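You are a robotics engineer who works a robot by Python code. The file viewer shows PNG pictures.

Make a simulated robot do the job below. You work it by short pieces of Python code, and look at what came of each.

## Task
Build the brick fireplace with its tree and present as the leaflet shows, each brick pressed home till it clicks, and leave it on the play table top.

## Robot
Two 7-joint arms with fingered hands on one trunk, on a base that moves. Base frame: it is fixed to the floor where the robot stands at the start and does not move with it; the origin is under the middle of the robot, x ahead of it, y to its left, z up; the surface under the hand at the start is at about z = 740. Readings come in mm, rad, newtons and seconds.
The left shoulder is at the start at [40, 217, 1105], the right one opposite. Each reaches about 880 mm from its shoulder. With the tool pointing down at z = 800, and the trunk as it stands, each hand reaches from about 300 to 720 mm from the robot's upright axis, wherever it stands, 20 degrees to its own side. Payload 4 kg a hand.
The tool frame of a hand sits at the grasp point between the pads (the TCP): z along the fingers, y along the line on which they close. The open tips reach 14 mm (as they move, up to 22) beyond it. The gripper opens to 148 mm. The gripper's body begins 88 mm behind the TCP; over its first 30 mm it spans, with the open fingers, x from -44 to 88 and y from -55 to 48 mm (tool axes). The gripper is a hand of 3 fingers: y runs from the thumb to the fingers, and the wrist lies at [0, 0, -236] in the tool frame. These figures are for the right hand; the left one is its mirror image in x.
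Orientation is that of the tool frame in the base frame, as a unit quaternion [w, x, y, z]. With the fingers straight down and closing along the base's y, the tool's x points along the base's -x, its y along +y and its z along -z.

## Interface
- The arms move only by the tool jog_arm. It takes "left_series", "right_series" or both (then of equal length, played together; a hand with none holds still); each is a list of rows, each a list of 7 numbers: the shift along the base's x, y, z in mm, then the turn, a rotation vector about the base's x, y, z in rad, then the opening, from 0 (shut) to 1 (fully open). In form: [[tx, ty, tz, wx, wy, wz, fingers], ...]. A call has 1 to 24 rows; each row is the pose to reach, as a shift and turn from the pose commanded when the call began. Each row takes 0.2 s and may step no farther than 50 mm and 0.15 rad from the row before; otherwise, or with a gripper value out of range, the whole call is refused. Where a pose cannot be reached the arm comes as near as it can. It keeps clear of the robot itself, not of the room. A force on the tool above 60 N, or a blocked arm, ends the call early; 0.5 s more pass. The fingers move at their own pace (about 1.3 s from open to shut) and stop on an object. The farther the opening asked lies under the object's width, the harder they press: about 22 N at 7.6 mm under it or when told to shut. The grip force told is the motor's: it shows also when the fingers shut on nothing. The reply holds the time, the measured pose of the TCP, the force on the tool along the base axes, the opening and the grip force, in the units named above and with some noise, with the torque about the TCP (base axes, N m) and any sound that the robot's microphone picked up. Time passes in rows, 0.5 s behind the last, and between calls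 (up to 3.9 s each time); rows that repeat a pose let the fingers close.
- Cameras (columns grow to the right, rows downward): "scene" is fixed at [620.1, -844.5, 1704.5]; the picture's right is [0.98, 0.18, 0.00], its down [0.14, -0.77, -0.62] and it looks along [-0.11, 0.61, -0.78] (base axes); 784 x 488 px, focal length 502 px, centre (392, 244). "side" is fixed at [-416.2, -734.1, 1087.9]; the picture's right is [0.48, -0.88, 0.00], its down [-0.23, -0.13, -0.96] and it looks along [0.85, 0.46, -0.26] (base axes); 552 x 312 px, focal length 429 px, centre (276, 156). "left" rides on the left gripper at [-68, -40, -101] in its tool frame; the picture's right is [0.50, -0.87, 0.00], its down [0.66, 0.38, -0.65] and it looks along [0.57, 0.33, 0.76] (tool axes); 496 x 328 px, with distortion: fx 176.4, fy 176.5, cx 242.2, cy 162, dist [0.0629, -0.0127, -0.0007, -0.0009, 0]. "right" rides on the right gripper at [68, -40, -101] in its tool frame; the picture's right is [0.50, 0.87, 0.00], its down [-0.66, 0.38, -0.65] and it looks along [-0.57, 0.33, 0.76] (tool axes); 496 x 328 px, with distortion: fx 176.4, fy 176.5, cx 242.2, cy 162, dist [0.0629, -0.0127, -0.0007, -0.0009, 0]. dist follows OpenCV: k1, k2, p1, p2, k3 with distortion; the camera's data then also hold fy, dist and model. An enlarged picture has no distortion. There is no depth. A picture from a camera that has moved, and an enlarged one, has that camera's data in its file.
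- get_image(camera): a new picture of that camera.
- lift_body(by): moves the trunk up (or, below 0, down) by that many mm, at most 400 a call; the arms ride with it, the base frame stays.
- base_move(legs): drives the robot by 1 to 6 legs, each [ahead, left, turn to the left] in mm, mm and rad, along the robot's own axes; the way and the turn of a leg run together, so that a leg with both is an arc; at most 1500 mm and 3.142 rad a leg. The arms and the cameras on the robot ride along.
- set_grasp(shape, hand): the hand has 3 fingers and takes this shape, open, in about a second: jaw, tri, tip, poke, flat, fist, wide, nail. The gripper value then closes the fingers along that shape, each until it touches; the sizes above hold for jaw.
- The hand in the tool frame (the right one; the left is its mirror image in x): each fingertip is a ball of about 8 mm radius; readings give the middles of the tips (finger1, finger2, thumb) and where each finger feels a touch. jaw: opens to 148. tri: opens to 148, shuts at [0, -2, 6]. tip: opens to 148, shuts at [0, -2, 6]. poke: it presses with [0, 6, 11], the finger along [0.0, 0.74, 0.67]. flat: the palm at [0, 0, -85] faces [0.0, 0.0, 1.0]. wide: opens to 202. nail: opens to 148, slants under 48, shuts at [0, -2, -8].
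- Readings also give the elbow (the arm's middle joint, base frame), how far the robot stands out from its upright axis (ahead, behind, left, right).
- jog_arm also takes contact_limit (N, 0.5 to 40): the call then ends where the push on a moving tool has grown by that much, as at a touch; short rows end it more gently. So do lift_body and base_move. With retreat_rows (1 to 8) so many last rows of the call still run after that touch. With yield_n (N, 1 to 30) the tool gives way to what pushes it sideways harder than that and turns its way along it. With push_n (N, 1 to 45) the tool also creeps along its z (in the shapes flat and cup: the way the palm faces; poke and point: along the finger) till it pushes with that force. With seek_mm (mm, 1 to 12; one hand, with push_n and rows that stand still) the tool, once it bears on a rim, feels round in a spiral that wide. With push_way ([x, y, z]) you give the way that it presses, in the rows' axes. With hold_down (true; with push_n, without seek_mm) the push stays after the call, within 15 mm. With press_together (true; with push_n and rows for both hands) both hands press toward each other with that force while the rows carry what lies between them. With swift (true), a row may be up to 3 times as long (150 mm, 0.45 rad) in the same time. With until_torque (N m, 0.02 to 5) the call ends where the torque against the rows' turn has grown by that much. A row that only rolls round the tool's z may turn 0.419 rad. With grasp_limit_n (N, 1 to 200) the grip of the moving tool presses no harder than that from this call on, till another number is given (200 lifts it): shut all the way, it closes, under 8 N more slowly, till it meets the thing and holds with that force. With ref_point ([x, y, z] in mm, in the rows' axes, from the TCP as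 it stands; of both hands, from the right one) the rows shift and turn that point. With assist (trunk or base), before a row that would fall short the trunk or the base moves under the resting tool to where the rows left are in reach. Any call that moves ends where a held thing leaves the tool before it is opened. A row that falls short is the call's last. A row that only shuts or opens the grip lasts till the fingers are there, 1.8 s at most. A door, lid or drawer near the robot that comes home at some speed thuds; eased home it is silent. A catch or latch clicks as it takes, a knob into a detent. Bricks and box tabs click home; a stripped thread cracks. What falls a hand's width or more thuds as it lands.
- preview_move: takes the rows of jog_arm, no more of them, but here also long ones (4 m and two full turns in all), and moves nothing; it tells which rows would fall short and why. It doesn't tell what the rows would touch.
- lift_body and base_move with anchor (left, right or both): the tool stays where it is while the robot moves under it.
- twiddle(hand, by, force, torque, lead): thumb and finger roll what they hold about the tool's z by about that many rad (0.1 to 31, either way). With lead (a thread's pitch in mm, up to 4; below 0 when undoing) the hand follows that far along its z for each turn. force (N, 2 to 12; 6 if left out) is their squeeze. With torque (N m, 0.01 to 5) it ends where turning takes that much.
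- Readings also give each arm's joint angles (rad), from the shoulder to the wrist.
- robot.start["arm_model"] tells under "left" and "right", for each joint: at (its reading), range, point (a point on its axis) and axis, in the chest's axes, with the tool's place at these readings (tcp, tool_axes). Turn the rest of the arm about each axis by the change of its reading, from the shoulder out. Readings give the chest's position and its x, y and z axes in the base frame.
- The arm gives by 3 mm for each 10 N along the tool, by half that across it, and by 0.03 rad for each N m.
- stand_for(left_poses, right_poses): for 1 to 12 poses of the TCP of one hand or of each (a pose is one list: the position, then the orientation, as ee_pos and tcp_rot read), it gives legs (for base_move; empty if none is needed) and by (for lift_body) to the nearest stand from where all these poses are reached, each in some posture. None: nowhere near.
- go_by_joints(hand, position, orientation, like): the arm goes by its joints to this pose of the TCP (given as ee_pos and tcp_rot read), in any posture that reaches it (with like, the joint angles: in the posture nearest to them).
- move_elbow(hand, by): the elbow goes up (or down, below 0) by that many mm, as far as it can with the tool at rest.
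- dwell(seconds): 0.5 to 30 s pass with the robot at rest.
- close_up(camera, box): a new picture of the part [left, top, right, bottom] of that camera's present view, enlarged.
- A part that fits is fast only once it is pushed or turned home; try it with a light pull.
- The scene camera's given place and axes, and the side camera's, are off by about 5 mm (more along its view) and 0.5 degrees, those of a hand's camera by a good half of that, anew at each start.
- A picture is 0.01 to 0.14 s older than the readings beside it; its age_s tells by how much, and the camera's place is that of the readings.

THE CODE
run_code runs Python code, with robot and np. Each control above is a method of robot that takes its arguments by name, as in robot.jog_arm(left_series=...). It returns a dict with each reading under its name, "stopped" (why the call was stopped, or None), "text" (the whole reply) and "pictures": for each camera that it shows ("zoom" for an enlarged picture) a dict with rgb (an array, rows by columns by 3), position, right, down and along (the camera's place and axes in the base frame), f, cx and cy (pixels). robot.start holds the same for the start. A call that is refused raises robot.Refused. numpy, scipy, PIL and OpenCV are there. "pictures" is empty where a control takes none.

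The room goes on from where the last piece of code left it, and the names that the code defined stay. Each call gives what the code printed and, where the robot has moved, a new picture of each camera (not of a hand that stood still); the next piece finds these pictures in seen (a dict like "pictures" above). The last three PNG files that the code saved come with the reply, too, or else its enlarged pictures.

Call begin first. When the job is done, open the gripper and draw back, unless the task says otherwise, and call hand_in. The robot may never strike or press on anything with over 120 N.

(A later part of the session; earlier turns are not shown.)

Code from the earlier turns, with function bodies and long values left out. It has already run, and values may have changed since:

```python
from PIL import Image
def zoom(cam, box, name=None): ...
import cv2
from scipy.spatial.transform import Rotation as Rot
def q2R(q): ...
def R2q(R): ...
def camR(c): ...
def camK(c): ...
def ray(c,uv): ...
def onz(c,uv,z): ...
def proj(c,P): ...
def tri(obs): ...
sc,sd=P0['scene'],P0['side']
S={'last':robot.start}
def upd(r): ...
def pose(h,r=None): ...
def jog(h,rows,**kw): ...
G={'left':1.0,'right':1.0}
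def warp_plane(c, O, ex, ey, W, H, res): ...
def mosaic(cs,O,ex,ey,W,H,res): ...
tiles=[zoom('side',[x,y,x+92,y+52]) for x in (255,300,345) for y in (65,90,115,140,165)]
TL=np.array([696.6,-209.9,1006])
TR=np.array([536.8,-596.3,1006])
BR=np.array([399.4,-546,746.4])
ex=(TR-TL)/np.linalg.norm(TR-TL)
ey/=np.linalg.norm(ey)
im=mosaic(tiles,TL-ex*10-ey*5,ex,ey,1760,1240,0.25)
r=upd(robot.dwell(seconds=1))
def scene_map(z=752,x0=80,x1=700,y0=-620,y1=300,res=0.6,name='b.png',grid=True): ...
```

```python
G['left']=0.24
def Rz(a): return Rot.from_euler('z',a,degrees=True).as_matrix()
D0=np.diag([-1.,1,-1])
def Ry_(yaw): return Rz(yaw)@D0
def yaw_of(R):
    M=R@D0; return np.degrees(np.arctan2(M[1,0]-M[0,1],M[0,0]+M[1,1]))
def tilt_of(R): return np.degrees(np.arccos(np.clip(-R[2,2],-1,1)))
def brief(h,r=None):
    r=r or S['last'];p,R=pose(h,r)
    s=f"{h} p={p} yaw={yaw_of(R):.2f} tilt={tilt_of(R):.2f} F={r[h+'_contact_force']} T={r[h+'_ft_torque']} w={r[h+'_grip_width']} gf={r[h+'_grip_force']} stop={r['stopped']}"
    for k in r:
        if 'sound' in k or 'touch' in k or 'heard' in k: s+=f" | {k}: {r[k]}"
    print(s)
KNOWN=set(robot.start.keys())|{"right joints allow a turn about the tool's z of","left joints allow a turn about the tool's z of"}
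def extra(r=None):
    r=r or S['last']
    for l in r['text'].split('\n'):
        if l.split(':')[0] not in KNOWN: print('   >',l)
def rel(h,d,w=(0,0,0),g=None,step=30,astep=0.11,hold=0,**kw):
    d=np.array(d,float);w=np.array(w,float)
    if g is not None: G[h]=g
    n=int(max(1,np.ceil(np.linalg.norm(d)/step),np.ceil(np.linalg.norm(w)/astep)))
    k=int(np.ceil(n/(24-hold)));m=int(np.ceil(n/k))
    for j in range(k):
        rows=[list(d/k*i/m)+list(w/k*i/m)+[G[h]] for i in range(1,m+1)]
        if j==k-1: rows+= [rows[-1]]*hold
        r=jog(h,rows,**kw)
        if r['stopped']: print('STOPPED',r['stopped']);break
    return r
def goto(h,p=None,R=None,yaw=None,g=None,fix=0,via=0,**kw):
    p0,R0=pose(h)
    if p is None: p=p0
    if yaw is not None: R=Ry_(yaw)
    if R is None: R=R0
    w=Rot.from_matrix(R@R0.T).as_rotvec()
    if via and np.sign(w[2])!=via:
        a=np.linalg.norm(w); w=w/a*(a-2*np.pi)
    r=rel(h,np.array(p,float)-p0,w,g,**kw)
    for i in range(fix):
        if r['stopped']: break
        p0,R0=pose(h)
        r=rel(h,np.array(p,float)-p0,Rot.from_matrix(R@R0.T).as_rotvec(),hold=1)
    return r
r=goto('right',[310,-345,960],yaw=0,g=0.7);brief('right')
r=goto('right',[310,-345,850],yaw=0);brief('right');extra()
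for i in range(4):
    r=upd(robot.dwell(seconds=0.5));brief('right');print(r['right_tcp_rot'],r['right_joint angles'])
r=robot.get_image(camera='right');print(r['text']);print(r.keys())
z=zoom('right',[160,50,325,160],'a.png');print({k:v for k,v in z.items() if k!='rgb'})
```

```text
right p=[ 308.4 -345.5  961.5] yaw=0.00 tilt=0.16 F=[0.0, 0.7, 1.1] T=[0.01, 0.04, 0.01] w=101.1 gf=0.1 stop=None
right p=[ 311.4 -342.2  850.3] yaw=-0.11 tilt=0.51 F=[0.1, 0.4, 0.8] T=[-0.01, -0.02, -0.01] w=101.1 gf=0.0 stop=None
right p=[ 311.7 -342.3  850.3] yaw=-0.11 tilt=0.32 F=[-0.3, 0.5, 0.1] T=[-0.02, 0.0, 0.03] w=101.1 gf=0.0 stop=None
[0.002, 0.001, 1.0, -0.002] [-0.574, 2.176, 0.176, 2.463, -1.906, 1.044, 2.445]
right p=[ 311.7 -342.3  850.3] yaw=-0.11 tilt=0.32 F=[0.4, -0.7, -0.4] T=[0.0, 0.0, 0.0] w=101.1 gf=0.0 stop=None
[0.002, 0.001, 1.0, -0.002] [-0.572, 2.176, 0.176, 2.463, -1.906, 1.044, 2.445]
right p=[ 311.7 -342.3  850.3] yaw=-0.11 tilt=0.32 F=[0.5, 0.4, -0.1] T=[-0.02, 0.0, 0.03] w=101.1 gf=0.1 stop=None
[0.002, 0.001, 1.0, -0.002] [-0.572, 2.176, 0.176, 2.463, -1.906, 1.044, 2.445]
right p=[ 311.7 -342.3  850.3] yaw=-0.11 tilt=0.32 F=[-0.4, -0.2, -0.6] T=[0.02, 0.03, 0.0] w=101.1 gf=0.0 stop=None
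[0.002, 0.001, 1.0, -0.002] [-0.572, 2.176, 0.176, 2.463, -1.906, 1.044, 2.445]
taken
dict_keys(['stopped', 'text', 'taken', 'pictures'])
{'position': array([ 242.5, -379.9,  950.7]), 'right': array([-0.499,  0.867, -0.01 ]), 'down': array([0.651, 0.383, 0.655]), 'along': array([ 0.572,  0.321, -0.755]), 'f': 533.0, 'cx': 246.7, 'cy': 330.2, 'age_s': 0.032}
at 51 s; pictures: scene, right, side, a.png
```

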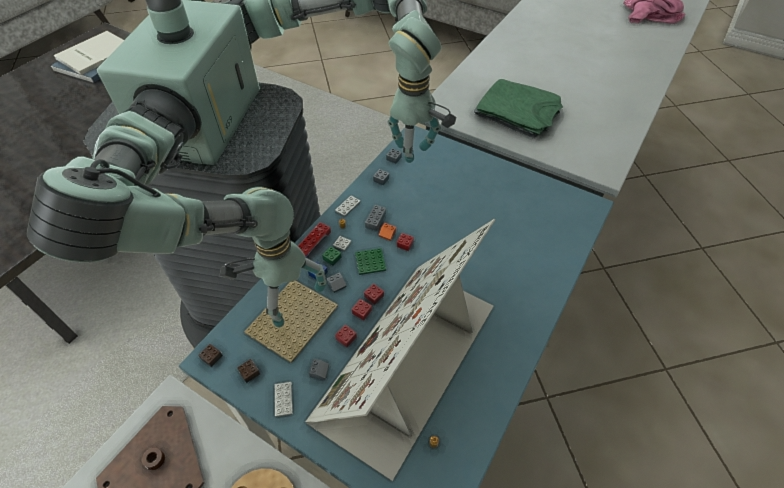

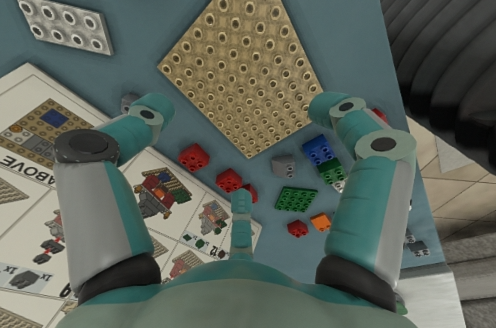

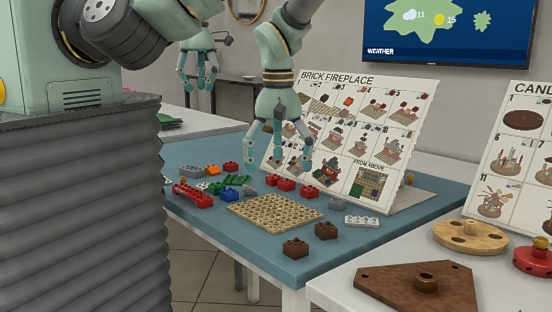

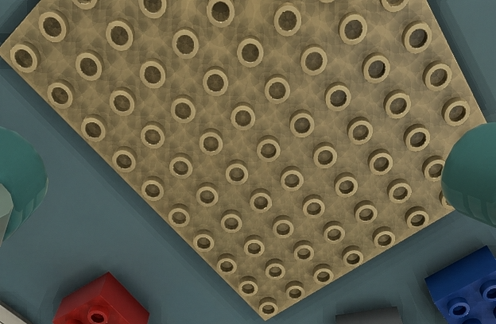

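```python
r=upd(robot.lift_body(by=120,anchor='right'));brief('right');print(r['right_joint angles'],r['right_elbow'],r['left_ee_pos']);extra()
def snap(h,boxes):
    out=[]
    r=upd(robot.dwell(seconds=0.5))
    p,R=pose(h)
    for b in boxes:
        z=zoom(h,b) if b is not None else robot.get_image(camera=h)['pictures'][h]
        z=dict(z);z['tcp']=p;z['Rt']=R;z['hand']=h;out.append(z)
    return out
r=goto('right',[310,-345,820],yaw=0,g=1.0);brief('right')
cs=snap('right',[None,[150,20,335,143],[200,70,283,125]])
for c in cs:
    print((c['position']-c['tcp'])@c['Rt'],'\n',camR(c)@c['Rt'],c['f'],c['cx'],c['cy'])
Image.fromarray(np.hstack([c['rgb'] for c in cs])).save('a.png')
```

```text
right p=[ 312.6 -341.7  847.5] yaw=-0.11 tilt=0.26 F=[-0.3, -0.3, 0.3] T=[0.02, -0.01, -0.02] w=101.1 gf=0.0 stop=None
[-1.087, 2.168, 0.305, 2.356, -2.327, 0.939, 2.747] [241.3, -512.8, 1293.3] [500.3, -0.3, 1087.3]
right p=[ 310.7 -346.1  821.5] yaw=-0.11 tilt=0.26 F=[0.7, -0.3, -0.4] T=[-0.02, 0.02, -0.02] w=142.6 gf=0.1 stop=None
[  68.444  -40.679 -102.682] 
 [[ 0.5    0.866  0.001]
 [-0.655  0.379 -0.653]
 [-0.566  0.326  0.757]] 176.4 242.2 162.0
[  68.444  -40.679 -102.682] 
 [[ 0.5    0.866  0.001]
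 [-0.655  0.379 -0.653]
 [-0.566  0.326  0.757]] 480.7 246.7 374.3
[  68.444  -40.679 -102.682] 
 [[ 0.5    0.866  0.001]
 [-0.655  0.379 -0.653]
 [-0.566  0.326  0.757]] 1060.3 252.0 544.1
Traceback (most recent call last):
  File "code9", line 15, in <module>
    Image.fromarray(np.hstack([c['rgb'] for c in cs])).save('a.png')
                    ~~~~~~~~~^^^^^^^^^^^^^^^^^^^^^^^^
ValueError: all the input array dimensions except for the concatenation axis must match exactly, but along dimension 0, the array at index 0 has size 328 and the array at index 1 has size 324
at 55 s; pictures: scene, right, left, side, 090_zoom.png, 091_zoom.png
```

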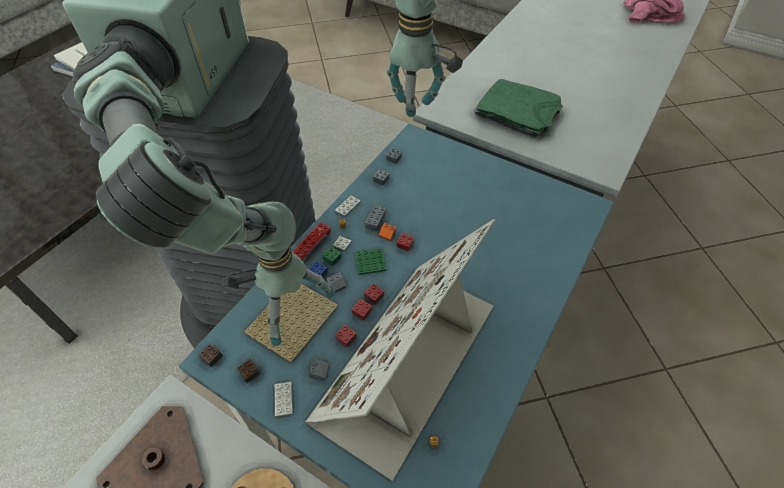

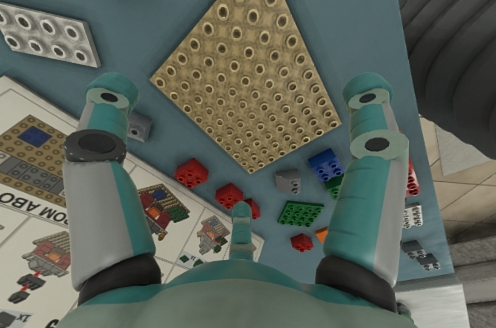

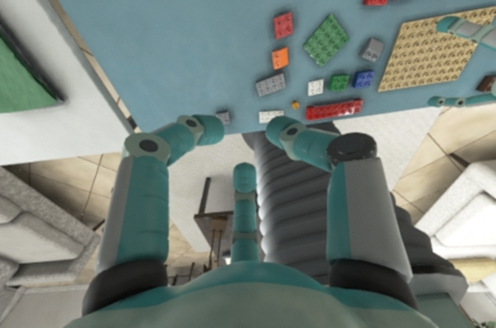

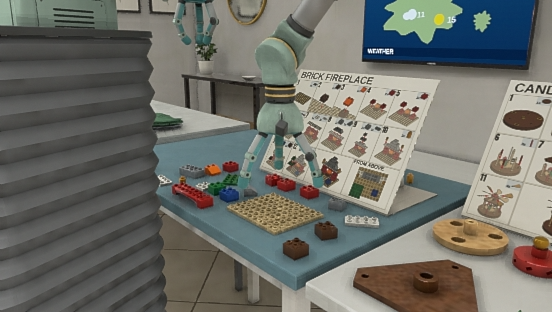

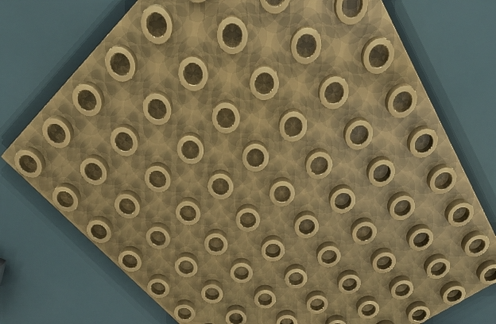

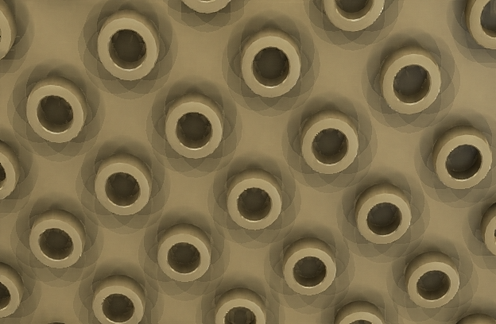

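```python
def sheet(ims,name,cols=3):
    h=max(i.shape[0] for i in ims);w=max(i.shape[1] for i in ims)
    rows=int(np.ceil(len(ims)/cols));cols=min(cols,len(ims))
    out=np.zeros((rows*h,cols*w,3),np.uint8)
    for k,i in enumerate(ims): out[(k//cols)*h:(k//cols)*h+i.shape[0],(k%cols)*w:(k%cols)*w+i.shape[1]]=i
    Image.fromarray(out).save(name)
CAL=[]
BX=[[165,30,320,133],[165,90,320,193]]
for yaw,z in [(0,810),(60,790),(120,810),(180,790),(240,810),(300,790)]:
    r=goto('right',[310,-345,z],yaw=yaw,g=1.0);brief('right');print(r['right_joint angles'],r['right_elbow']);extra()
    if r['stopped']: break
    CAL.append(snap('right',BX))
sheet([c['rgb'] for v in CAL for c in v],'a.png',4)
```

```text
right p=[ 310.3 -346.3  818. ] yaw=0.34 tilt=0.00 F=[0.2, -0.5, 0.0] T=[0.01, -0.01, -0.02] w=147.0 gf=0.0 stop=None
[-1.155, 2.321, 0.162, 2.293, -2.457, 0.71, 3.025] [285.7, -484.4, 1299.9]
   > right hand out of reach, approached as far as the arm can: row 1 (row 1: joint 1, 7 at its end (1 is at the shoulder); short by 8.0 mm and 0.0 rad)
right p=[ 307.3 -346.6  814.7] yaw=12.40 tilt=0.36 F=[0.5, 0.4, 0.3] T=[0.04, -0.03, -0.03] w=147.0 gf=0.1 stop=None
[-1.159, 2.419, 0.073, 2.286, -2.576, 0.6, 3.033] [304.6, -455.1, 1309.5]
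   > right hand out of reach, approached as far as the arm can: row 3 (row 3: joint 1, 7 at its end (1 is at the shoulder); short by 5.0 mm and 0.105 rad)
right p=[ 306.9 -346.1  814.8] yaw=62.93 tilt=0.32 F=[-0.1, -0.2, -0.7] T=[-0.04, 0.04, 0.01] w=147.0 gf=0.0 stop=None
[-1.148, 2.461, 0.04, 2.29, -2.601, 0.565, 2.222] [310.1, -442.4, 1314.2]
   > right hand out of reach, approached as far as the arm can: row 9 (row 9: joint 1 at its end (1 is at the shoulder); short by 2.0 mm and 0.052 rad)
right p=[ 305.5 -344.8  814.2] yaw=72.27 tilt=0.73 F=[-1.0, -0.3, 0.0] T=[0.0, -0.02, 0.03] w=147.0 gf=0.0 stop=None
[-1.145, 2.466, 0.035, 2.292, -2.587, 0.553, 2.053] [312.2, -443.6, 1314.0]
   > right hand out of reach, approached as far as the arm can: row 2 (row 2: joint 1 at its end (1 is at the shoulder); short by 3.0 mm and 0.052 rad)
right p=[ 307.8 -345.9  814.4] yaw=-176.79 tilt=1.09 F=[-0.2, -0.5, -0.2] T=[0.03, 0.03, 0.02] w=147.0 gf=0.0 stop=None
[-1.154, 2.463, 0.045, 2.283, -2.567, 0.565, 0.091] [312.7, -445.4, 1313.2]
   > right hand out of reach, approached as far as the arm can: row 11 (row 11: joint 1 at its end (1 is at the shoulder); short by 2.0 mm and 0.105 rad)
right p=[ 305.8 -348.1  813.4] yaw=-167.83 tilt=1.51 F=[-1.0, -0.4, -0.5] T=[0.03, -0.04, 0.03] w=147.0 gf=0.2 stop=None
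[-1.15, 2.463, 0.044, 2.285, -2.55, 0.562, -0.08] [313.4, -446.6, 1310.2]
   > right hand out of reach, approached as far as the arm can: row 2 (row 2: joint 1 at its end (1 is at the shoulder); short by 3.0 mm and 0.052 rad)
at 69 s; pictures: scene, right, side, a.png
```

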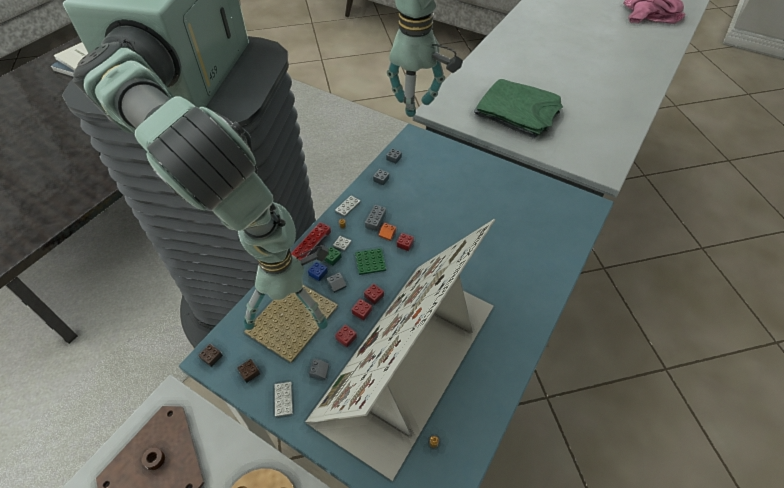

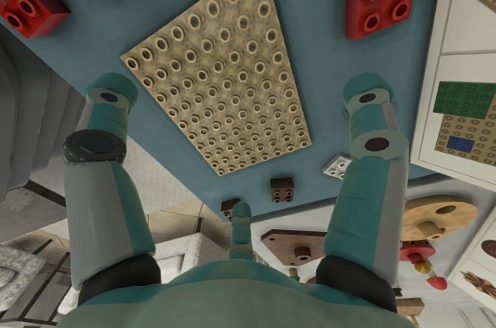

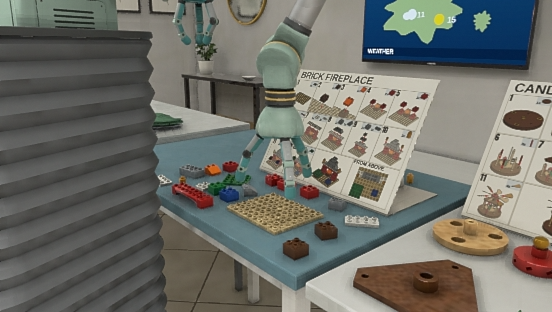

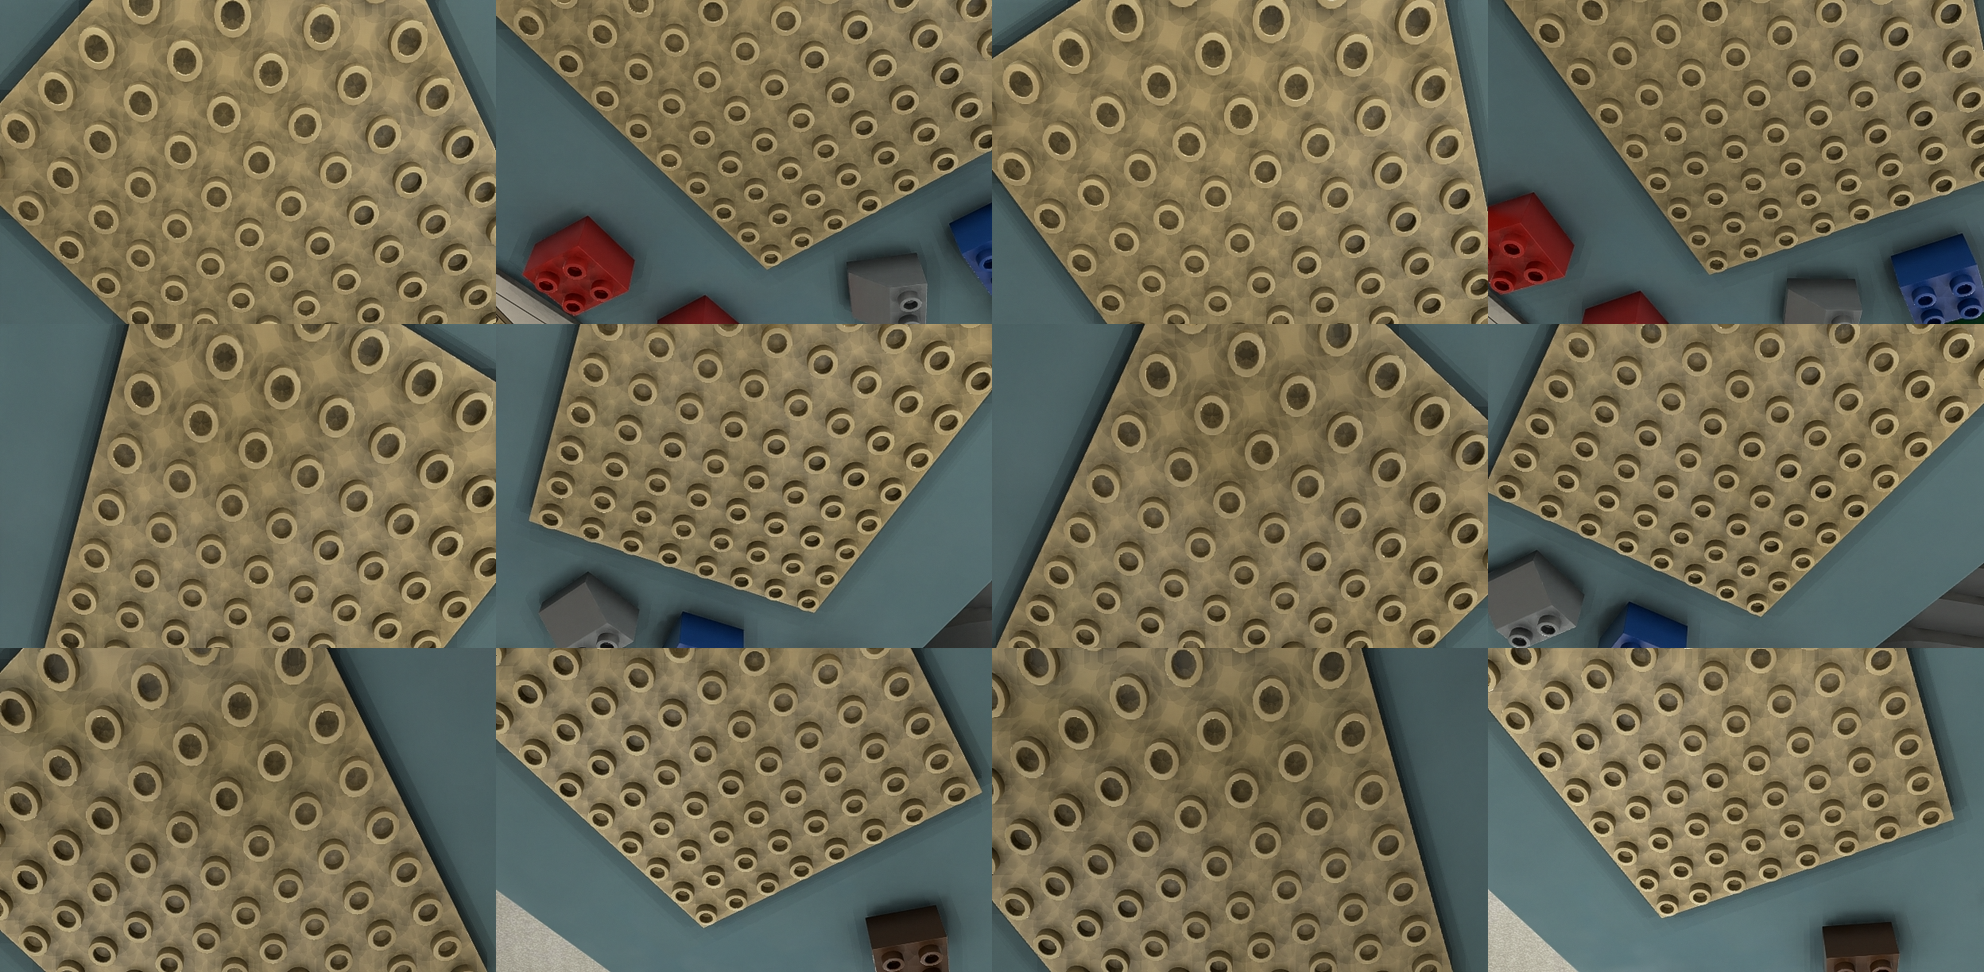

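```python
from scipy.optimize import least_squares
AM=robot.start['arm_model']
def chest(r=None):
    r=r or S['last'];return np.array(r['chest position'],float),np.array(r['chest axes'],float).T
def fk(h,q,ch=None):
    m=AM[h];c,C=ch or chest()
    R=np.eye(3);t=np.zeros(3);pts=[]
    for i in range(7):
        a=np.array(m['axis'][i]);a=a/np.linalg.norm(a);p=np.array(m['point'][i])
        pts.append(c+C@(R@p+t))
        Ri=Rot.from_rotvec(a*(q[i]-m['at'][i])).as_matrix()
        t=R@(p-Ri@p)+t;R=R@Ri
    return c+C@(R@np.array(m['tcp'])+t),C@R@np.array(m['tool_axes']).T,np.array(pts)
q=S['last']['right_joint angles'];p,R,pts=fk('right',q);print(p,pose('right')[0],np.abs(R-pose('right')[1]).max());print(pts)
def ik(h,p,R,q0,ch=None,q1=None):
    rg=np.array(AM[h]['range'])
    def f(q):
        pp,RR,_=fk(h,q,ch)
        e=[(pp-p)/100,Rot.from_matrix(RR@R.T).as_rotvec()]
        e.append([q[0]-q1] if q1 is not None else 0.01*(q-q0))
        return np.concatenate(e)
    s=least_squares(f,np.clip(q0,rg[:,0]+1e-3,rg[:,1]-1e-3),bounds=(rg[:,0],rg[:,1]))
    return s.x,np.abs(s.fun[:6]).max()
c,C=chest()
for dz,dx in [(0,0),(0,-100),(-120,-100),(60,0)]:
    print('dz,dx',dz,dx)
    qq=np.array(q)
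    for q1 in [-1.1,-0.7,-0.3,0.1,0.5,0.9,1.3]:
        ch=(c+[dx,0,dz],C)
        qq,e=ik('right',np.array([310,-345,780.]),Ry_(120),qq,ch,q1)
        print(qq,round(e,3),fk('right',qq,ch)[2][3])
```

```text
[ 297.549 -341.396  819.313] [ 305.6 -348.3  813.4] 0.009944585516935008
[[  42.513 -147.109 1223.703]
 [  42.584 -217.315 1223.753]
 [ 120.345 -286.256 1258.505]
 [ 314.716 -446.113 1312.417]
 [ 327.019 -420.921 1222.938]
 [ 300.912 -338.503 1054.961]
 [ 300.103 -339.24   999.953]]
dz,dx 0 0
[-1.152  2.346  0.     2.172 -2.53   0.337  1.124] 0.239 [ 288.272 -478.245 1300.046]
[-1.152  2.346  0.     2.172 -2.529  0.337  1.124] 0.239 [ 288.261 -478.256 1300.041]
[-0.183  0.91  -0.13   2.207 -2.862  1.875 -0.553] 0.119 [  30.495 -503.39   995.13 ]
[ 0.103  1.014 -0.491  2.168 -2.862  1.96  -0.411] 0.007 [  90.016 -519.823 1022.541]
[ 0.5    1.191 -1.06   2.168 -2.637  1.622 -0.067] 0.0 [ 131.917 -546.803 1090.702]
[ 0.9    1.229 -1.558  2.168 -2.539  1.424  0.113] 0.0 [ 160.656 -551.372 1130.456]
[ 1.3    1.195 -2.055  2.168 -2.467  1.234  0.286] 0.0 [ 191.639 -547.287 1167.789]
dz,dx 0 -100
[-1.152  2.566  0.014  1.969 -2.128  0.168  0.989] 0.355 [ 234.883 -415.853 1320.747]
[-1.152  2.566  0.014  1.969 -2.129  0.168  0.989] 0.355 [ 234.883 -415.853 1320.747]
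[-1.152  2.566  0.013  1.969 -2.129  0.168  0.989] 0.355 [ 234.882 -415.854 1320.747]
[-1.136  2.565  0.001  1.981 -2.169  0.16   1.031] 0.4 [ 233.09  -416.224 1325.268]
[-1.077  2.475  0.     2.022 -2.199  0.176  0.979] 0.541 [ 209.62  -443.174 1333.047]
[ 0.9    1.05  -1.354  1.847 -2.451  1.556 -0.165] 0.0 [ 108.749 -519.48  1100.024]
[ 1.3    1.037 -1.911  1.847 -2.242  1.257  0.045] 0.0 [ 142.215 -517.34  1157.825]
dz,dx -120 -100
[-1.1    2.188  0.581  2.024 -1.864  1.081  0.12 ] 0.0 [ 154.407 -505.566 1183.203]
[-0.883  2.566  0.023  2.065 -1.426  0.388  0.232] 0.057 [ 198.779 -415.58  1274.987]
[-0.811  2.463  0.     2.126 -1.605  0.359  0.345] 0.17 [ 169.645 -446.381 1277.653]
[ 0.284  0.91  -0.158  2.136 -2.862  2.27  -0.742] 0.184 [  34.846 -502.716  893.346]
[ 0.544  0.957 -0.473  2.045 -2.862  2.376 -0.708] 0.05 [  79.886 -508.073  928.148]
[ 0.9    1.094 -0.995  2.023 -2.534  2.044 -0.379] 0.0 [ 101.491 -530.195  998.483]
[ 1.3    1.15  -1.524  2.023 -2.289  1.729 -0.171] 0.0 [ 112.866 -538.445 1057.887]
dz,dx 60 0
[-1.152  2.104  0.     2.12  -2.587  0.26   0.982] 0.688 [ 224.352 -531.859 1331.65 ]
[-1.152  2.104 -0.     2.121 -2.588  0.26   0.983] 0.688 [ 224.367 -531.85  1331.656]
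[-1.152  2.104  0.     2.121 -2.587  0.26   0.982] 0.688 [ 224.356 -531.857 1331.651]
[-1.152  2.104 -0.     2.121 -2.588  0.26   0.983] 0.688 [ 224.362 -531.852 1331.654]
[ 0.5    1.126 -1.199  2.02  -2.659  1.444 -0.007] 0.0 [ 139.408 -535.018 1129.057]
[ 0.9    1.145 -1.72   2.02  -2.562  1.234  0.211] 0.0 [ 178.907 -537.713 1169.761]
[ 1.3    1.064 -2.26   2.021 -2.497  0.995  0.473] 0.0 [ 227.553 -525.409 1212.454]
at 69 s; pictures: none, as the robot has not moved
```

```python
def joints(h): 
    r=S['last'];print('  q',r[h+'_joint angles'],'elbow',r[h+'_elbow'],'chest',r['chest position'])
r=goto('right',[315,-345,900],yaw=150);brief('right');joints('right');extra()
r=upd(robot.move_elbow(hand='right',by=-170));brief('right');joints('right');extra()
```

```text
right p=[ 314.9 -344.2  899.4] yaw=150.45 tilt=0.34 F=[0.1, -0.7, -1.1] T=[0.0, -0.01, -0.02] w=147.0 gf=0.1 stop=None
  q [-0.833, 2.251, 0.141, 2.402, -2.112, 0.834, 0.061] elbow [233.3, -496.2, 1360.4] chest [14.6, -10.7, 1224.4]
right p=[ 314.1 -345.1  899. ] yaw=150.45 tilt=0.34 F=[-0.6, -1.0, 0.0] T=[0.03, -0.01, -0.03] w=146.9 gf=0.1 stop=None
  q [-1.094, 1.92, 0.656, 2.409, -2.211, 1.36, -0.269] elbow [176.4, -552.7, 1262.0] chest [13.8, -11.6, 1217.7]
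   > right hand out of reach, approached as far as the arm can: row 1
at 73 s; pictures: scene, right, side
```

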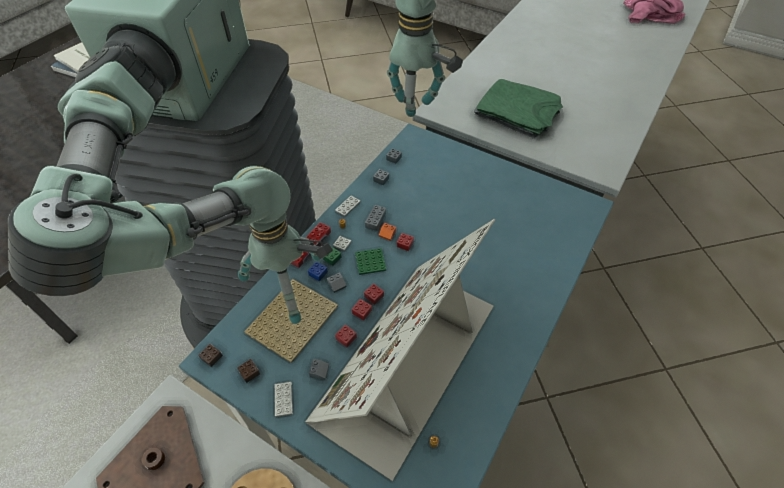

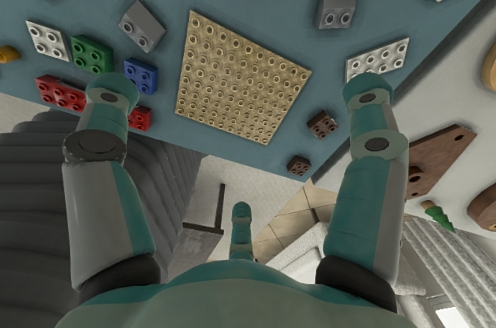

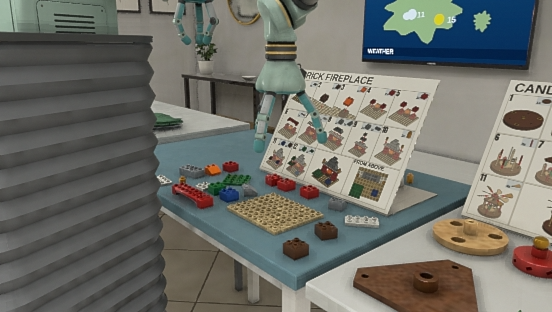

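```python
q=np.array(S['last']['right_joint angles'])
for P in [[314,-345,900],[314,-400,1000],[350,-450,1080]]:
    P=np.array(P,float)
    qa,ea=ik('right',P,Ry_(150),q)
    qb,eb=ik('right',P,Ry_(150),np.array([1.0,1.3,-1.5,2.2,-2.3,1.5,-0.3]),None,1.0)
    print(P,qa,round(ea,3),qb,round(eb,3))
    for s in np.linspace(0,1,7):
        p,R,pts=fk('right',qa+(qb-qa)*s);print('   ',p,round(tilt_of(R)),pts[3])
```

```text
[ 314. -345.  900.] [-1.104  1.918  0.657  2.359 -2.181  1.336 -0.307] 0.0 [ 1.     1.325 -1.248  2.359 -2.399  1.814 -0.596] 0.0
    [ 314. -345.  900.] 0 [ 178.77  -555.487 1260.006]
    [ 301.764 -399.527  915.317] 4 [ 130.424 -569.851 1270.755]
    [ 285.257 -424.606  916.809] 5 [  90.938 -579.34  1256.498]
    [ 276.067 -422.159  907.648] 3 [  70.925 -583.487 1225.914]
    [ 279.451 -400.077  896.892] 0 [  75.41  -582.259 1191.617]
    [ 293.671 -370.1    892.947] 2 [ 102.658 -576.05  1166.96 ]
    [ 314. -345.  900.] 0 [ 144.731 -565.611 1162.729]
[ 314. -400. 1000.] [-0.76   1.683  0.769  2.298 -2.088  1.842 -0.827] 0.0 [ 1.     1.469 -0.889  2.298 -2.247  2.088 -0.946] 0.0
    [ 314.003 -399.994  999.996] 0 [  99.778 -578.893 1247.362]
    [ 306.272 -414.105 1002.286] 1 [  84.28  -581.364 1243.26 ]
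    [ 300.712 -420.588 1001.253] 1 [  74.312 -582.945 1233.608]
    [ 298.76  -420.294  998.566] 0 [  71.48  -583.515 1221.363]
    [ 300.814 -415.043  996.296] 1 [  76.104 -583.04  1209.846]
    [ 306.298 -407.339  996.329] 1 [  87.182 -581.576 1202.235]
    [ 314. -400. 1000.] 0 [ 102.543 -579.261 1201.075]
[ 350. -450. 1080.] [-0.514  1.747  0.719  2.027 -2.044  2.067 -1.175] 0.0 [ 1.     1.36  -0.552  2.027 -2.663  2.752 -1.611] 0.0
    [ 350.005 -449.992 1079.995] 0 [ 102.549 -574.368 1279.253]
    [ 332.567 -475.413 1081.255] 1 [  81.433 -579.595 1264.25 ]
    [ 320.662 -488.102 1077.161] 1 [  70.724 -582.685 1243.45 ]
    [ 316.902 -489.472 1071.287] 1 [  71.665 -583.5   1221.28 ]
    [ 321.727 -481.774 1067.7  ] 1 [  83.854 -581.983 1202.32 ]
    [ 333.659 -467.694 1069.871] 1 [ 105.288 -578.163 1190.718]
    [ 350. -450. 1080.] 0 [ 132.617 -572.152 1189.659]
at 73 s; pictures: none, as the robot has not moved
```

```python
r=goto('right',[314,-400,1000],yaw=150);brief('right');joints('right');extra()
r=upd(robot.go_by_joints(hand='right',position=[314,-400,1000],orientation=R2q(Ry_(150)),like=[1.0,1.469,-0.889,2.298,-2.247,2.088,-0.946]));brief('right');joints('right');extra()
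r=goto('right',[310,-345,830],yaw=150);brief('right');joints('right');extra()
```

```text
right p=[ 315.  -399.7 1001. ] yaw=149.98 tilt=0.41 F=[0.2, -0.4, 0.0] T=[-0.03, 0.01, 0.0] w=146.9 gf=0.1 stop=None
  q [-0.421, 1.733, 0.41, 2.361, -2.04, 1.752, -0.735] elbow [94.2, -573.4, 1272.2] chest [13.5, -10.2, 1219.1]
right p=[ 314.  -399.9  999.1] yaw=150.09 tilt=0.23 F=[0.0, 0.0, 0.5] T=[0.01, 0.01, -0.02] w=146.9 gf=0.1 stop=None
  q [0.824, 1.464, -0.7, 2.353, -2.274, 2.121, -0.92] elbow [98.3, -576.9, 1205.1] chest [12.6, -11.5, 1224.6]
right p=[ 309.9 -344.9  832. ] yaw=149.98 tilt=0.26 F=[-0.4, -0.1, -0.4] T=[0.0, 0.01, -0.01] w=146.9 gf=0.1 stop=None
  q [0.501, 1.23, -0.92, 2.32, -2.637, 1.815, -0.621] elbow [125.2, -550.7, 1106.8] chest [12.9, -11.3, 1224.6]
at 80 s; pictures: scene, right, side
```

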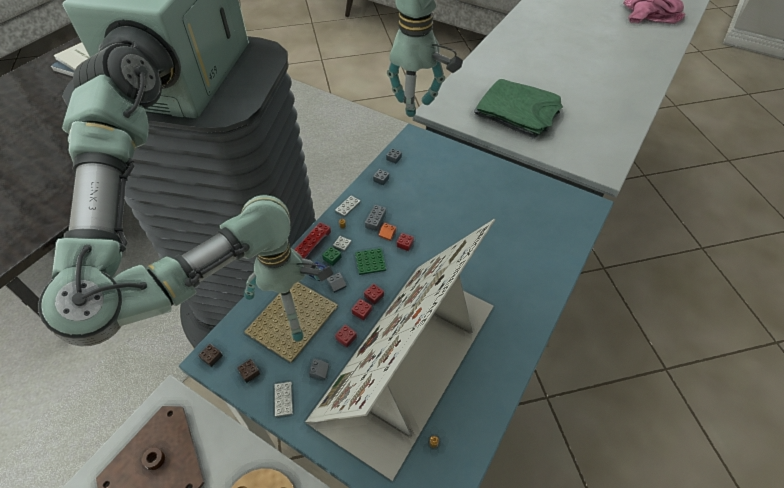

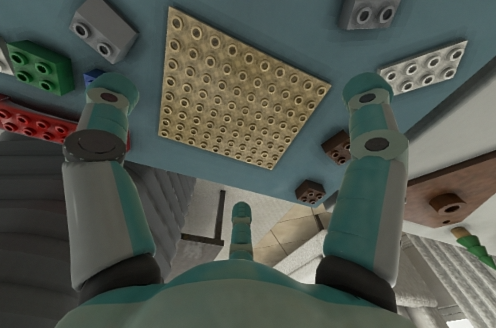

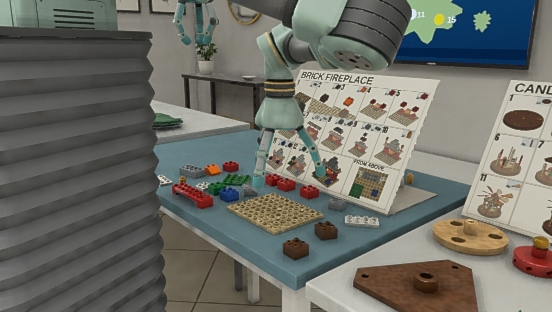

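```python
print(onz(sc,[(75,340),(10,190),(110,105),(120,25)],450), onz(sc,[(72,338),(185,330),(200,350)],0))
z=zoom('scene',[0,0,392,400],'a.png')
c,C=chest()
rg=np.array(AM['right']['range'])
for dz,dx,dy in [(0,0,0),(80,0,0),(0,-80,0),(50,-80,0),(50,-60,40)]:
    print('dz,dx,dy',dz,dx,dy)
    for P in [[340,-355,770],[340,-355,900],[165,-452,760],[285,-140,760],[515,-85,760],[430,130,760]]:
        best=None
        for q1 in [0.5,0.9,1.3,1.7]:
            qq,e=ik('right',np.array(P,float),Ry_(120),np.array([q1,1.1,-1.4,2.0,-2.4,1.5,0]),(c+[dx,dy,dz],C),q1)
            m=np.minimum(qq-rg[:,0],rg[:,1]-qq).min()-10*e
            if best is None or m>best[0]: best=(m,qq)
        print('  ',P,round(best[0],2),best[1])
```

```text
[[ -363.377  -352.026   450.   ]
 [ -917.128   139.884   450.   ]
 [ -828.371   652.584   450.   ]
 [-1117.637  1255.872   450.   ]] [[-732.075 -169.723    0.   ]
 [-326.218  -61.622    0.   ]
 [-235.177 -130.227    0.   ]]
dz,dx,dy 0 0 0
   [340, -355, 770] 0.48 [ 1.3    1.15  -2.036  2.038 -2.375  1.186  0.207]
   [340, -355, 900] 0.26 [ 1.3    1.305 -1.591  2.249 -2.312  1.675 -0.065]
   [165, -452, 760] 0.26 [ 0.9    1.617 -1.957  2.215 -2.602  0.904  0.176]
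   [285, -140, 760] 0.19 [ 1.3    0.529 -2.191  2.239 -2.669  1.393  1.012]
   [515, -85, 760] 0.67 [ 1.3    0.297 -1.894  1.345 -2.127  1.331  0.234]
   [430, 130, 760] 0.19 [ 1.3   -0.21  -2.007  1.178 -2.061  1.329  0.575]
dz,dx,dy 80 0 0
   [340, -355, 770] 0.39 [ 0.9    1.068 -1.728  1.832 -2.471  1.143  0.142]
   [340, -355, 900] 0.38 [ 1.3    1.228 -1.869  2.138 -2.361  1.378  0.093]
   [165, -452, 760] 0.15 [ 0.5    1.426 -1.703  1.991 -2.707  0.763  0.344]
   [285, -140, 760] 0.08 [ 1.3    0.343 -2.481  2.014 -2.687  1.04   1.309]
   [515, -85, 760] 0.29 [ 1.3    0.129 -2.274  1.099 -1.734  0.929  0.267]
   [430, 130, 760] 0.18 [ 0.9   -0.225 -1.57   0.896 -2.645  1.545  0.232]
dz,dx,dy 0 -80 0
   [340, -355, 770] 0.63 [ 1.3    1.016 -1.933  1.769 -2.196  1.209  0.006]
   [340, -355, 900] 0.55 [ 1.3    1.144 -1.517  1.966 -2.278  1.726 -0.221]
   [165, -452, 760] 0.44 [ 0.9    1.492 -1.753  2.076 -2.401  1.033 -0.009]
   [285, -140, 760] 0.41 [ 1.3    0.554 -2.041  2.001 -2.457  1.348  0.712]
   [515, -85, 760] 0.52 [ 1.3    0.116 -1.916  0.823 -1.887  1.314 -0.149]
   [430, 130, 760] 0.05 [ 1.3   -0.348 -2.128  0.671 -1.72   1.279  0.16 ]
dz,dx,dy 50 -80 0
   [340, -355, 770] 0.48 [ 0.9    0.977 -1.489  1.65  -2.383  1.341 -0.147]
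   [340, -355, 900] 0.6 [ 1.3    1.112 -1.678  1.909 -2.254  1.527 -0.132]
   [165, -452, 760] 0.43 [ 0.9    1.387 -1.881  1.948 -2.435  0.891  0.099]
   [285, -140, 760] 0.35 [ 1.3    0.466 -2.212  1.875 -2.428  1.13   0.836]
   [515, -85, 760] 0.09 [ 1.3   -0.061 -2.471  0.565 -1.18   1.048 -0.292]
   [430, 130, 760] -0.21 [ 0.933 -0.387 -1.147  0.456 -2.862  1.52  -0.141]
dz,dx,dy 50 -60 40
   [340, -355, 770] 0.54 [ 0.9    1.072 -1.529  1.661 -2.32   1.253 -0.184]
   [340, -355, 900] 0.59 [ 1.3    1.219 -1.696  1.92  -2.227  1.483 -0.209]
   [165, -452, 760] 0.53 [ 0.9    1.459 -1.92   1.886 -2.332  0.776 -0.007]
   [285, -140, 760] 0.32 [ 1.3    0.577 -2.249  1.96  -2.503  1.116  0.846]
   [515, -85, 760] 0.39 [ 1.3    0.156 -2.171  0.866 -1.637  1.067 -0.093]
   [430, 130, 760] 0.13 [ 1.3   -0.273 -2.319  0.846 -1.586  1.052  0.32 ]
at 80 s; pictures: a.png
```

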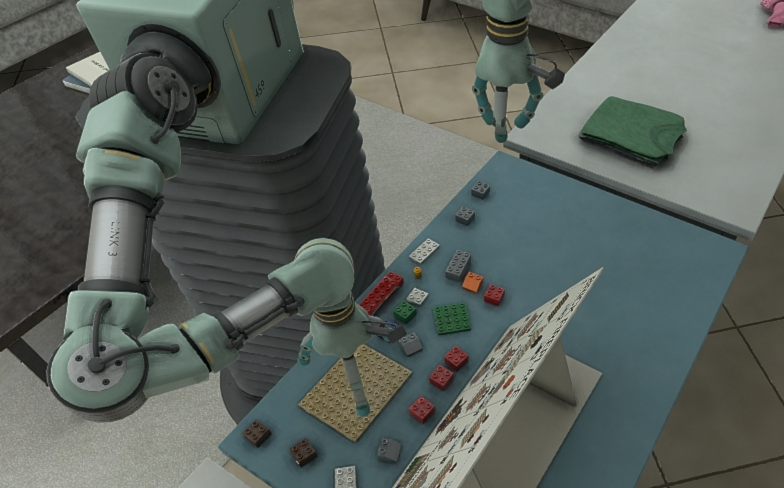

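```python
r=goto('right',[310,-345,880],yaw=120)
r=upd(robot.base_move(legs=[[-70,15,0]],anchor='right'));brief('right');joints('right');extra();print(r['robot x, y, heading'])
def short(r): return 'out of reach' in r['text']
CAL=[]
for yaw,z in [(120,830),(180,790),(240,810),(180,850),(90,790),(30,810),(-20,790),(30,860)]:
    r=goto('right',[310,-345,z],yaw=yaw,g=1.0);brief('right');joints('right');extra()
    if r['stopped'] or short(r): break
    CAL.append(snap('right',BX))
```

```text
right p=[ 309.9 -344.9  881. ] yaw=120.10 tilt=0.34 F=[-0.8, -0.5, -0.2] T=[0.02, 0.03, 0.02] w=146.9 gf=0.0 stop=None
  q [0.656, 1.182, -0.815, 2.169, -2.573, 2.002, -0.339] elbow [82.4, -533.7, 1111.3] chest [-47.6, 11.2, 1225.0]
[-70.7, 15.5, -0.004]
right p=[ 308.7 -344.5  831.4] yaw=120.16 tilt=0.00 F=[-0.9, -0.7, 0.7] T=[0.0, 0.01, 0.01] w=146.9 gf=0.2 stop=None
  q [0.557, 1.141, -0.84, 2.1, -2.615, 1.878, -0.314] elbow [78.7, -526.4, 1087.8] chest [-48.2, 12.8, 1224.6]
right p=[ 309.4 -345.9  788.3] yaw=180.00 tilt=0.11 F=[0.5, 0.0, -0.3] T=[0.01, 0.03, 0.02] w=146.9 gf=0.0 stop=None
  q [0.661, 1.15, -1.096, 2.014, -2.548, 1.639, -1.237] elbow [89.6, -523.6, 1097.7] chest [-48.3, 12.9, 1224.6]
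right p=[ 310.  -344.3  810.9] yaw=-120.10 tilt=0.23 F=[-0.8, 0.4, 0.8] T=[-0.05, 0.02, -0.01] w=146.9 gf=0.0 stop=None
  q [0.867, 1.192, -1.302, 2.053, -2.466, 1.593, -2.213] elbow [98.9, -529.8, 1125.0] chest [-48.2, 12.9, 1224.6]
right p=[ 310.5 -345.8  849.6] yaw=-179.77 tilt=0.36 F=[0.4, -0.5, 0.5] T=[-0.04, 0.01, 0.03] w=146.9 gf=0.0 stop=None
  q [0.773, 1.206, -1.07, 2.117, -2.503, 1.784, -1.271] elbow [90.0, -536.0, 1123.7] chest [-48.3, 12.1, 1227.2]
right p=[ 309.5 -345.4  791.3] yaw=90.00 tilt=0.49 F=[-0.1, 0.9, -0.4] T=[-0.04, -0.02, 0.01] w=146.9 gf=0.0 stop=None
  q [0.419, 1.066, -0.744, 2.012, -2.688, 1.847, 0.152] elbow [68.9, -512.0, 1054.7] chest [-47.4, 13.1, 1225.2]
right p=[ 310.3 -344.8  809.8] yaw=29.66 tilt=0.36 F=[0.3, -0.1, -0.4] T=[0.02, -0.01, 0.0] w=146.9 gf=0.1 stop=None
  q [0.452, 1.077, -0.737, 2.046, -2.697, 1.918, 1.189] elbow [72.2, -514.8, 1064.4] chest [-48.2, 12.7, 1226.0]
right p=[ 310.6 -345.1  789.8] yaw=-20.28 tilt=0.11 F=[-0.4, -0.5, 0.4] T=[-0.03, -0.02, 0.02] w=146.9 gf=0.0 stop=None
  q [0.421, 1.065, -0.749, 2.011, -2.697, 1.848, 2.077] elbow [65.7, -512.9, 1056.6] chest [-48.2, 12.7, 1225.8]
right p=[ 309.8 -345.4  859.9] yaw=29.91 tilt=0.51 F=[0.3, -0.1, 0.0] T=[0.04, -0.04, -0.01] w=146.9 gf=0.0 stop=None
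  q [0.682, 1.196, -0.918, 2.136, -2.532, 1.873, 1.292] elbow [81.8, -532.0, 1115.9] chest [-48.2, 12.7, 1225.9]
at 106 s; pictures: scene, right, left, side, 156_zoom.png, 159_zoom.png, 160_zoom.png
```

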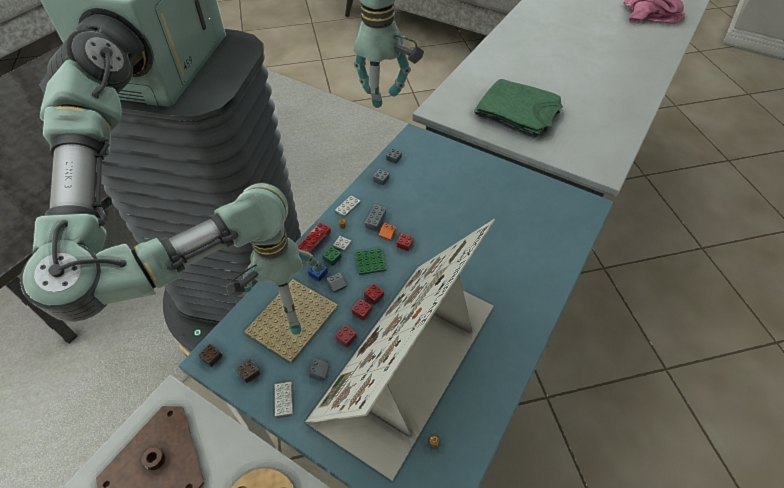

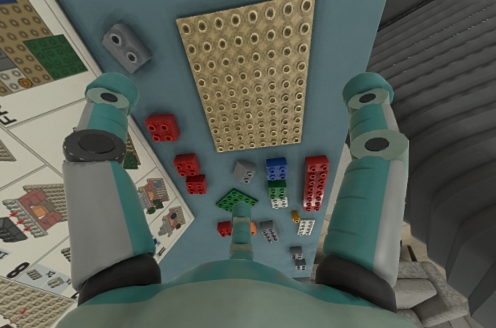

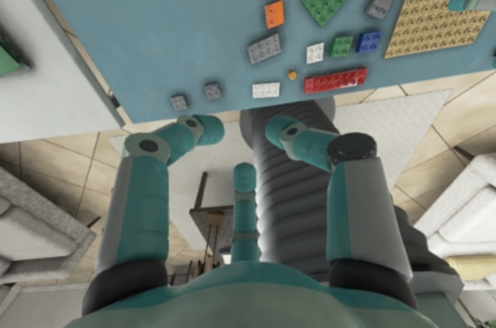

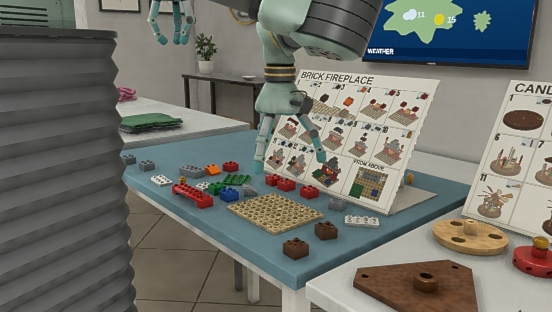

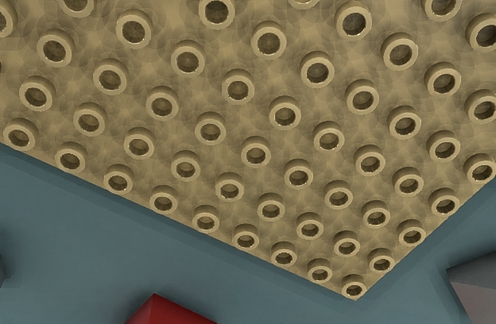

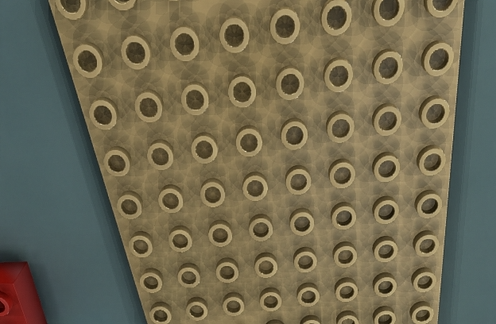

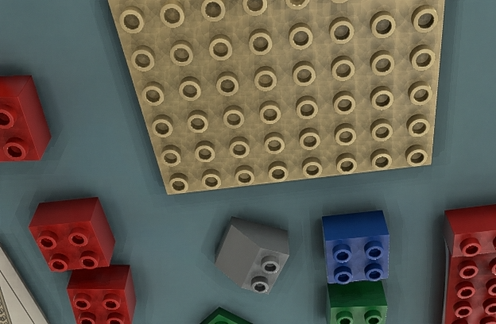

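```python
from scipy import ndimage as ndi
def ring_tpl(res,ri=2.9,ro=4.6,rm=6.0):
    n=int(rm/res);y,x=np.mgrid[-n:n+1,-n:n+1]*res;r=np.hypot(x,y)
    s=lambda a:1/(1+np.exp(-a/(0.5*res)))
    return (s(r-ri)*s(ro-r)).astype(np.float32),(r<=rm).astype(np.float32)
def find_rings(c,ctr,half,z,res=0.25,thr=0.55,ch=None,Rp=np.eye(3)):
    W=int(2*half/res);O=np.array([ctr[0],ctr[1],z])-Rp[:,0]*half-Rp[:,1]*half
    im,m=warp_plane(c,O,Rp[:,0],Rp[:,1],W,W,res)
    g=im.astype(np.float32).mean(2) if ch is None else im[...,ch].astype(np.float32)
    t,mk=ring_tpl(res);n=t.shape[0]//2
    t0=(t-(t*mk).sum()/mk.sum())*mk;t0/=np.linalg.norm(t0)
    num=cv2.filter2D(g,-1,t0);mu=cv2.filter2D(g,-1,mk/mk.sum());var=cv2.filter2D(g*g,-1,mk)-mu*mu*mk.sum()
    s=num/np.sqrt(np.maximum(var,mk.sum()*4))
    s[cv2.erode(m.astype(np.uint8),mk.astype(np.uint8))==0]=0
    pk=np.argwhere((s==ndi.maximum_filter(s,size=int(8/res)))&(s>thr))
    out=[]
    for j,i in pk:
        if min(i,j)<1 or max(i,j)>W-2: continue
        dx=0.5*(s[j,i-1]-s[j,i+1])/(s[j,i-1]-2*s[j,i]+s[j,i+1]);dy=0.5*(s[j-1,i]-s[j+1,i])/(s[j-1,i]-2*s[j,i]+s[j+1,i])
        out.append(list(O+Rp[:,0]*(i+dx)*res+Rp[:,1]*(j+dy)*res)+[s[j,i]])
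    return np.array(out).reshape(-1,4),im
grid=np.array([[(i-4.5)*16,(3.5-j)*16,0] for i in range(10) for j in range(8)],float)
ims=[];DET=[]
for v in CAL:
    d=[]
    for c in v:
        o,im=find_rings(c,[310,-345],110,750);d.append(o)
        if c is v[0]: im0=im.copy()
    DET.append(d)
    for p in grid@Rz(-112).T+[310,-348,0]:
        cv2.circle(im0,(int((p[0]-200)*4),int((p[1]+455)*4)),4,(255,0,0),-1)
    for p in np.vstack(d): cv2.circle(im0,(int((p[0]-200)*4),int((p[1]+455)*4)),4,(0,0,255),-1)
    ims.append(cv2.resize(im0,(440,440),interpolation=cv2.INTER_AREA));print([len(x) for x in d])
sheet(ims,'a.png',4)
```

```text
[49, 54]
[24, 51]
[36, 43]
[51, 47]
[25, 54]
[35, 50]
[29, 42]
[52, 42]
at 106 s; pictures: a.png
```

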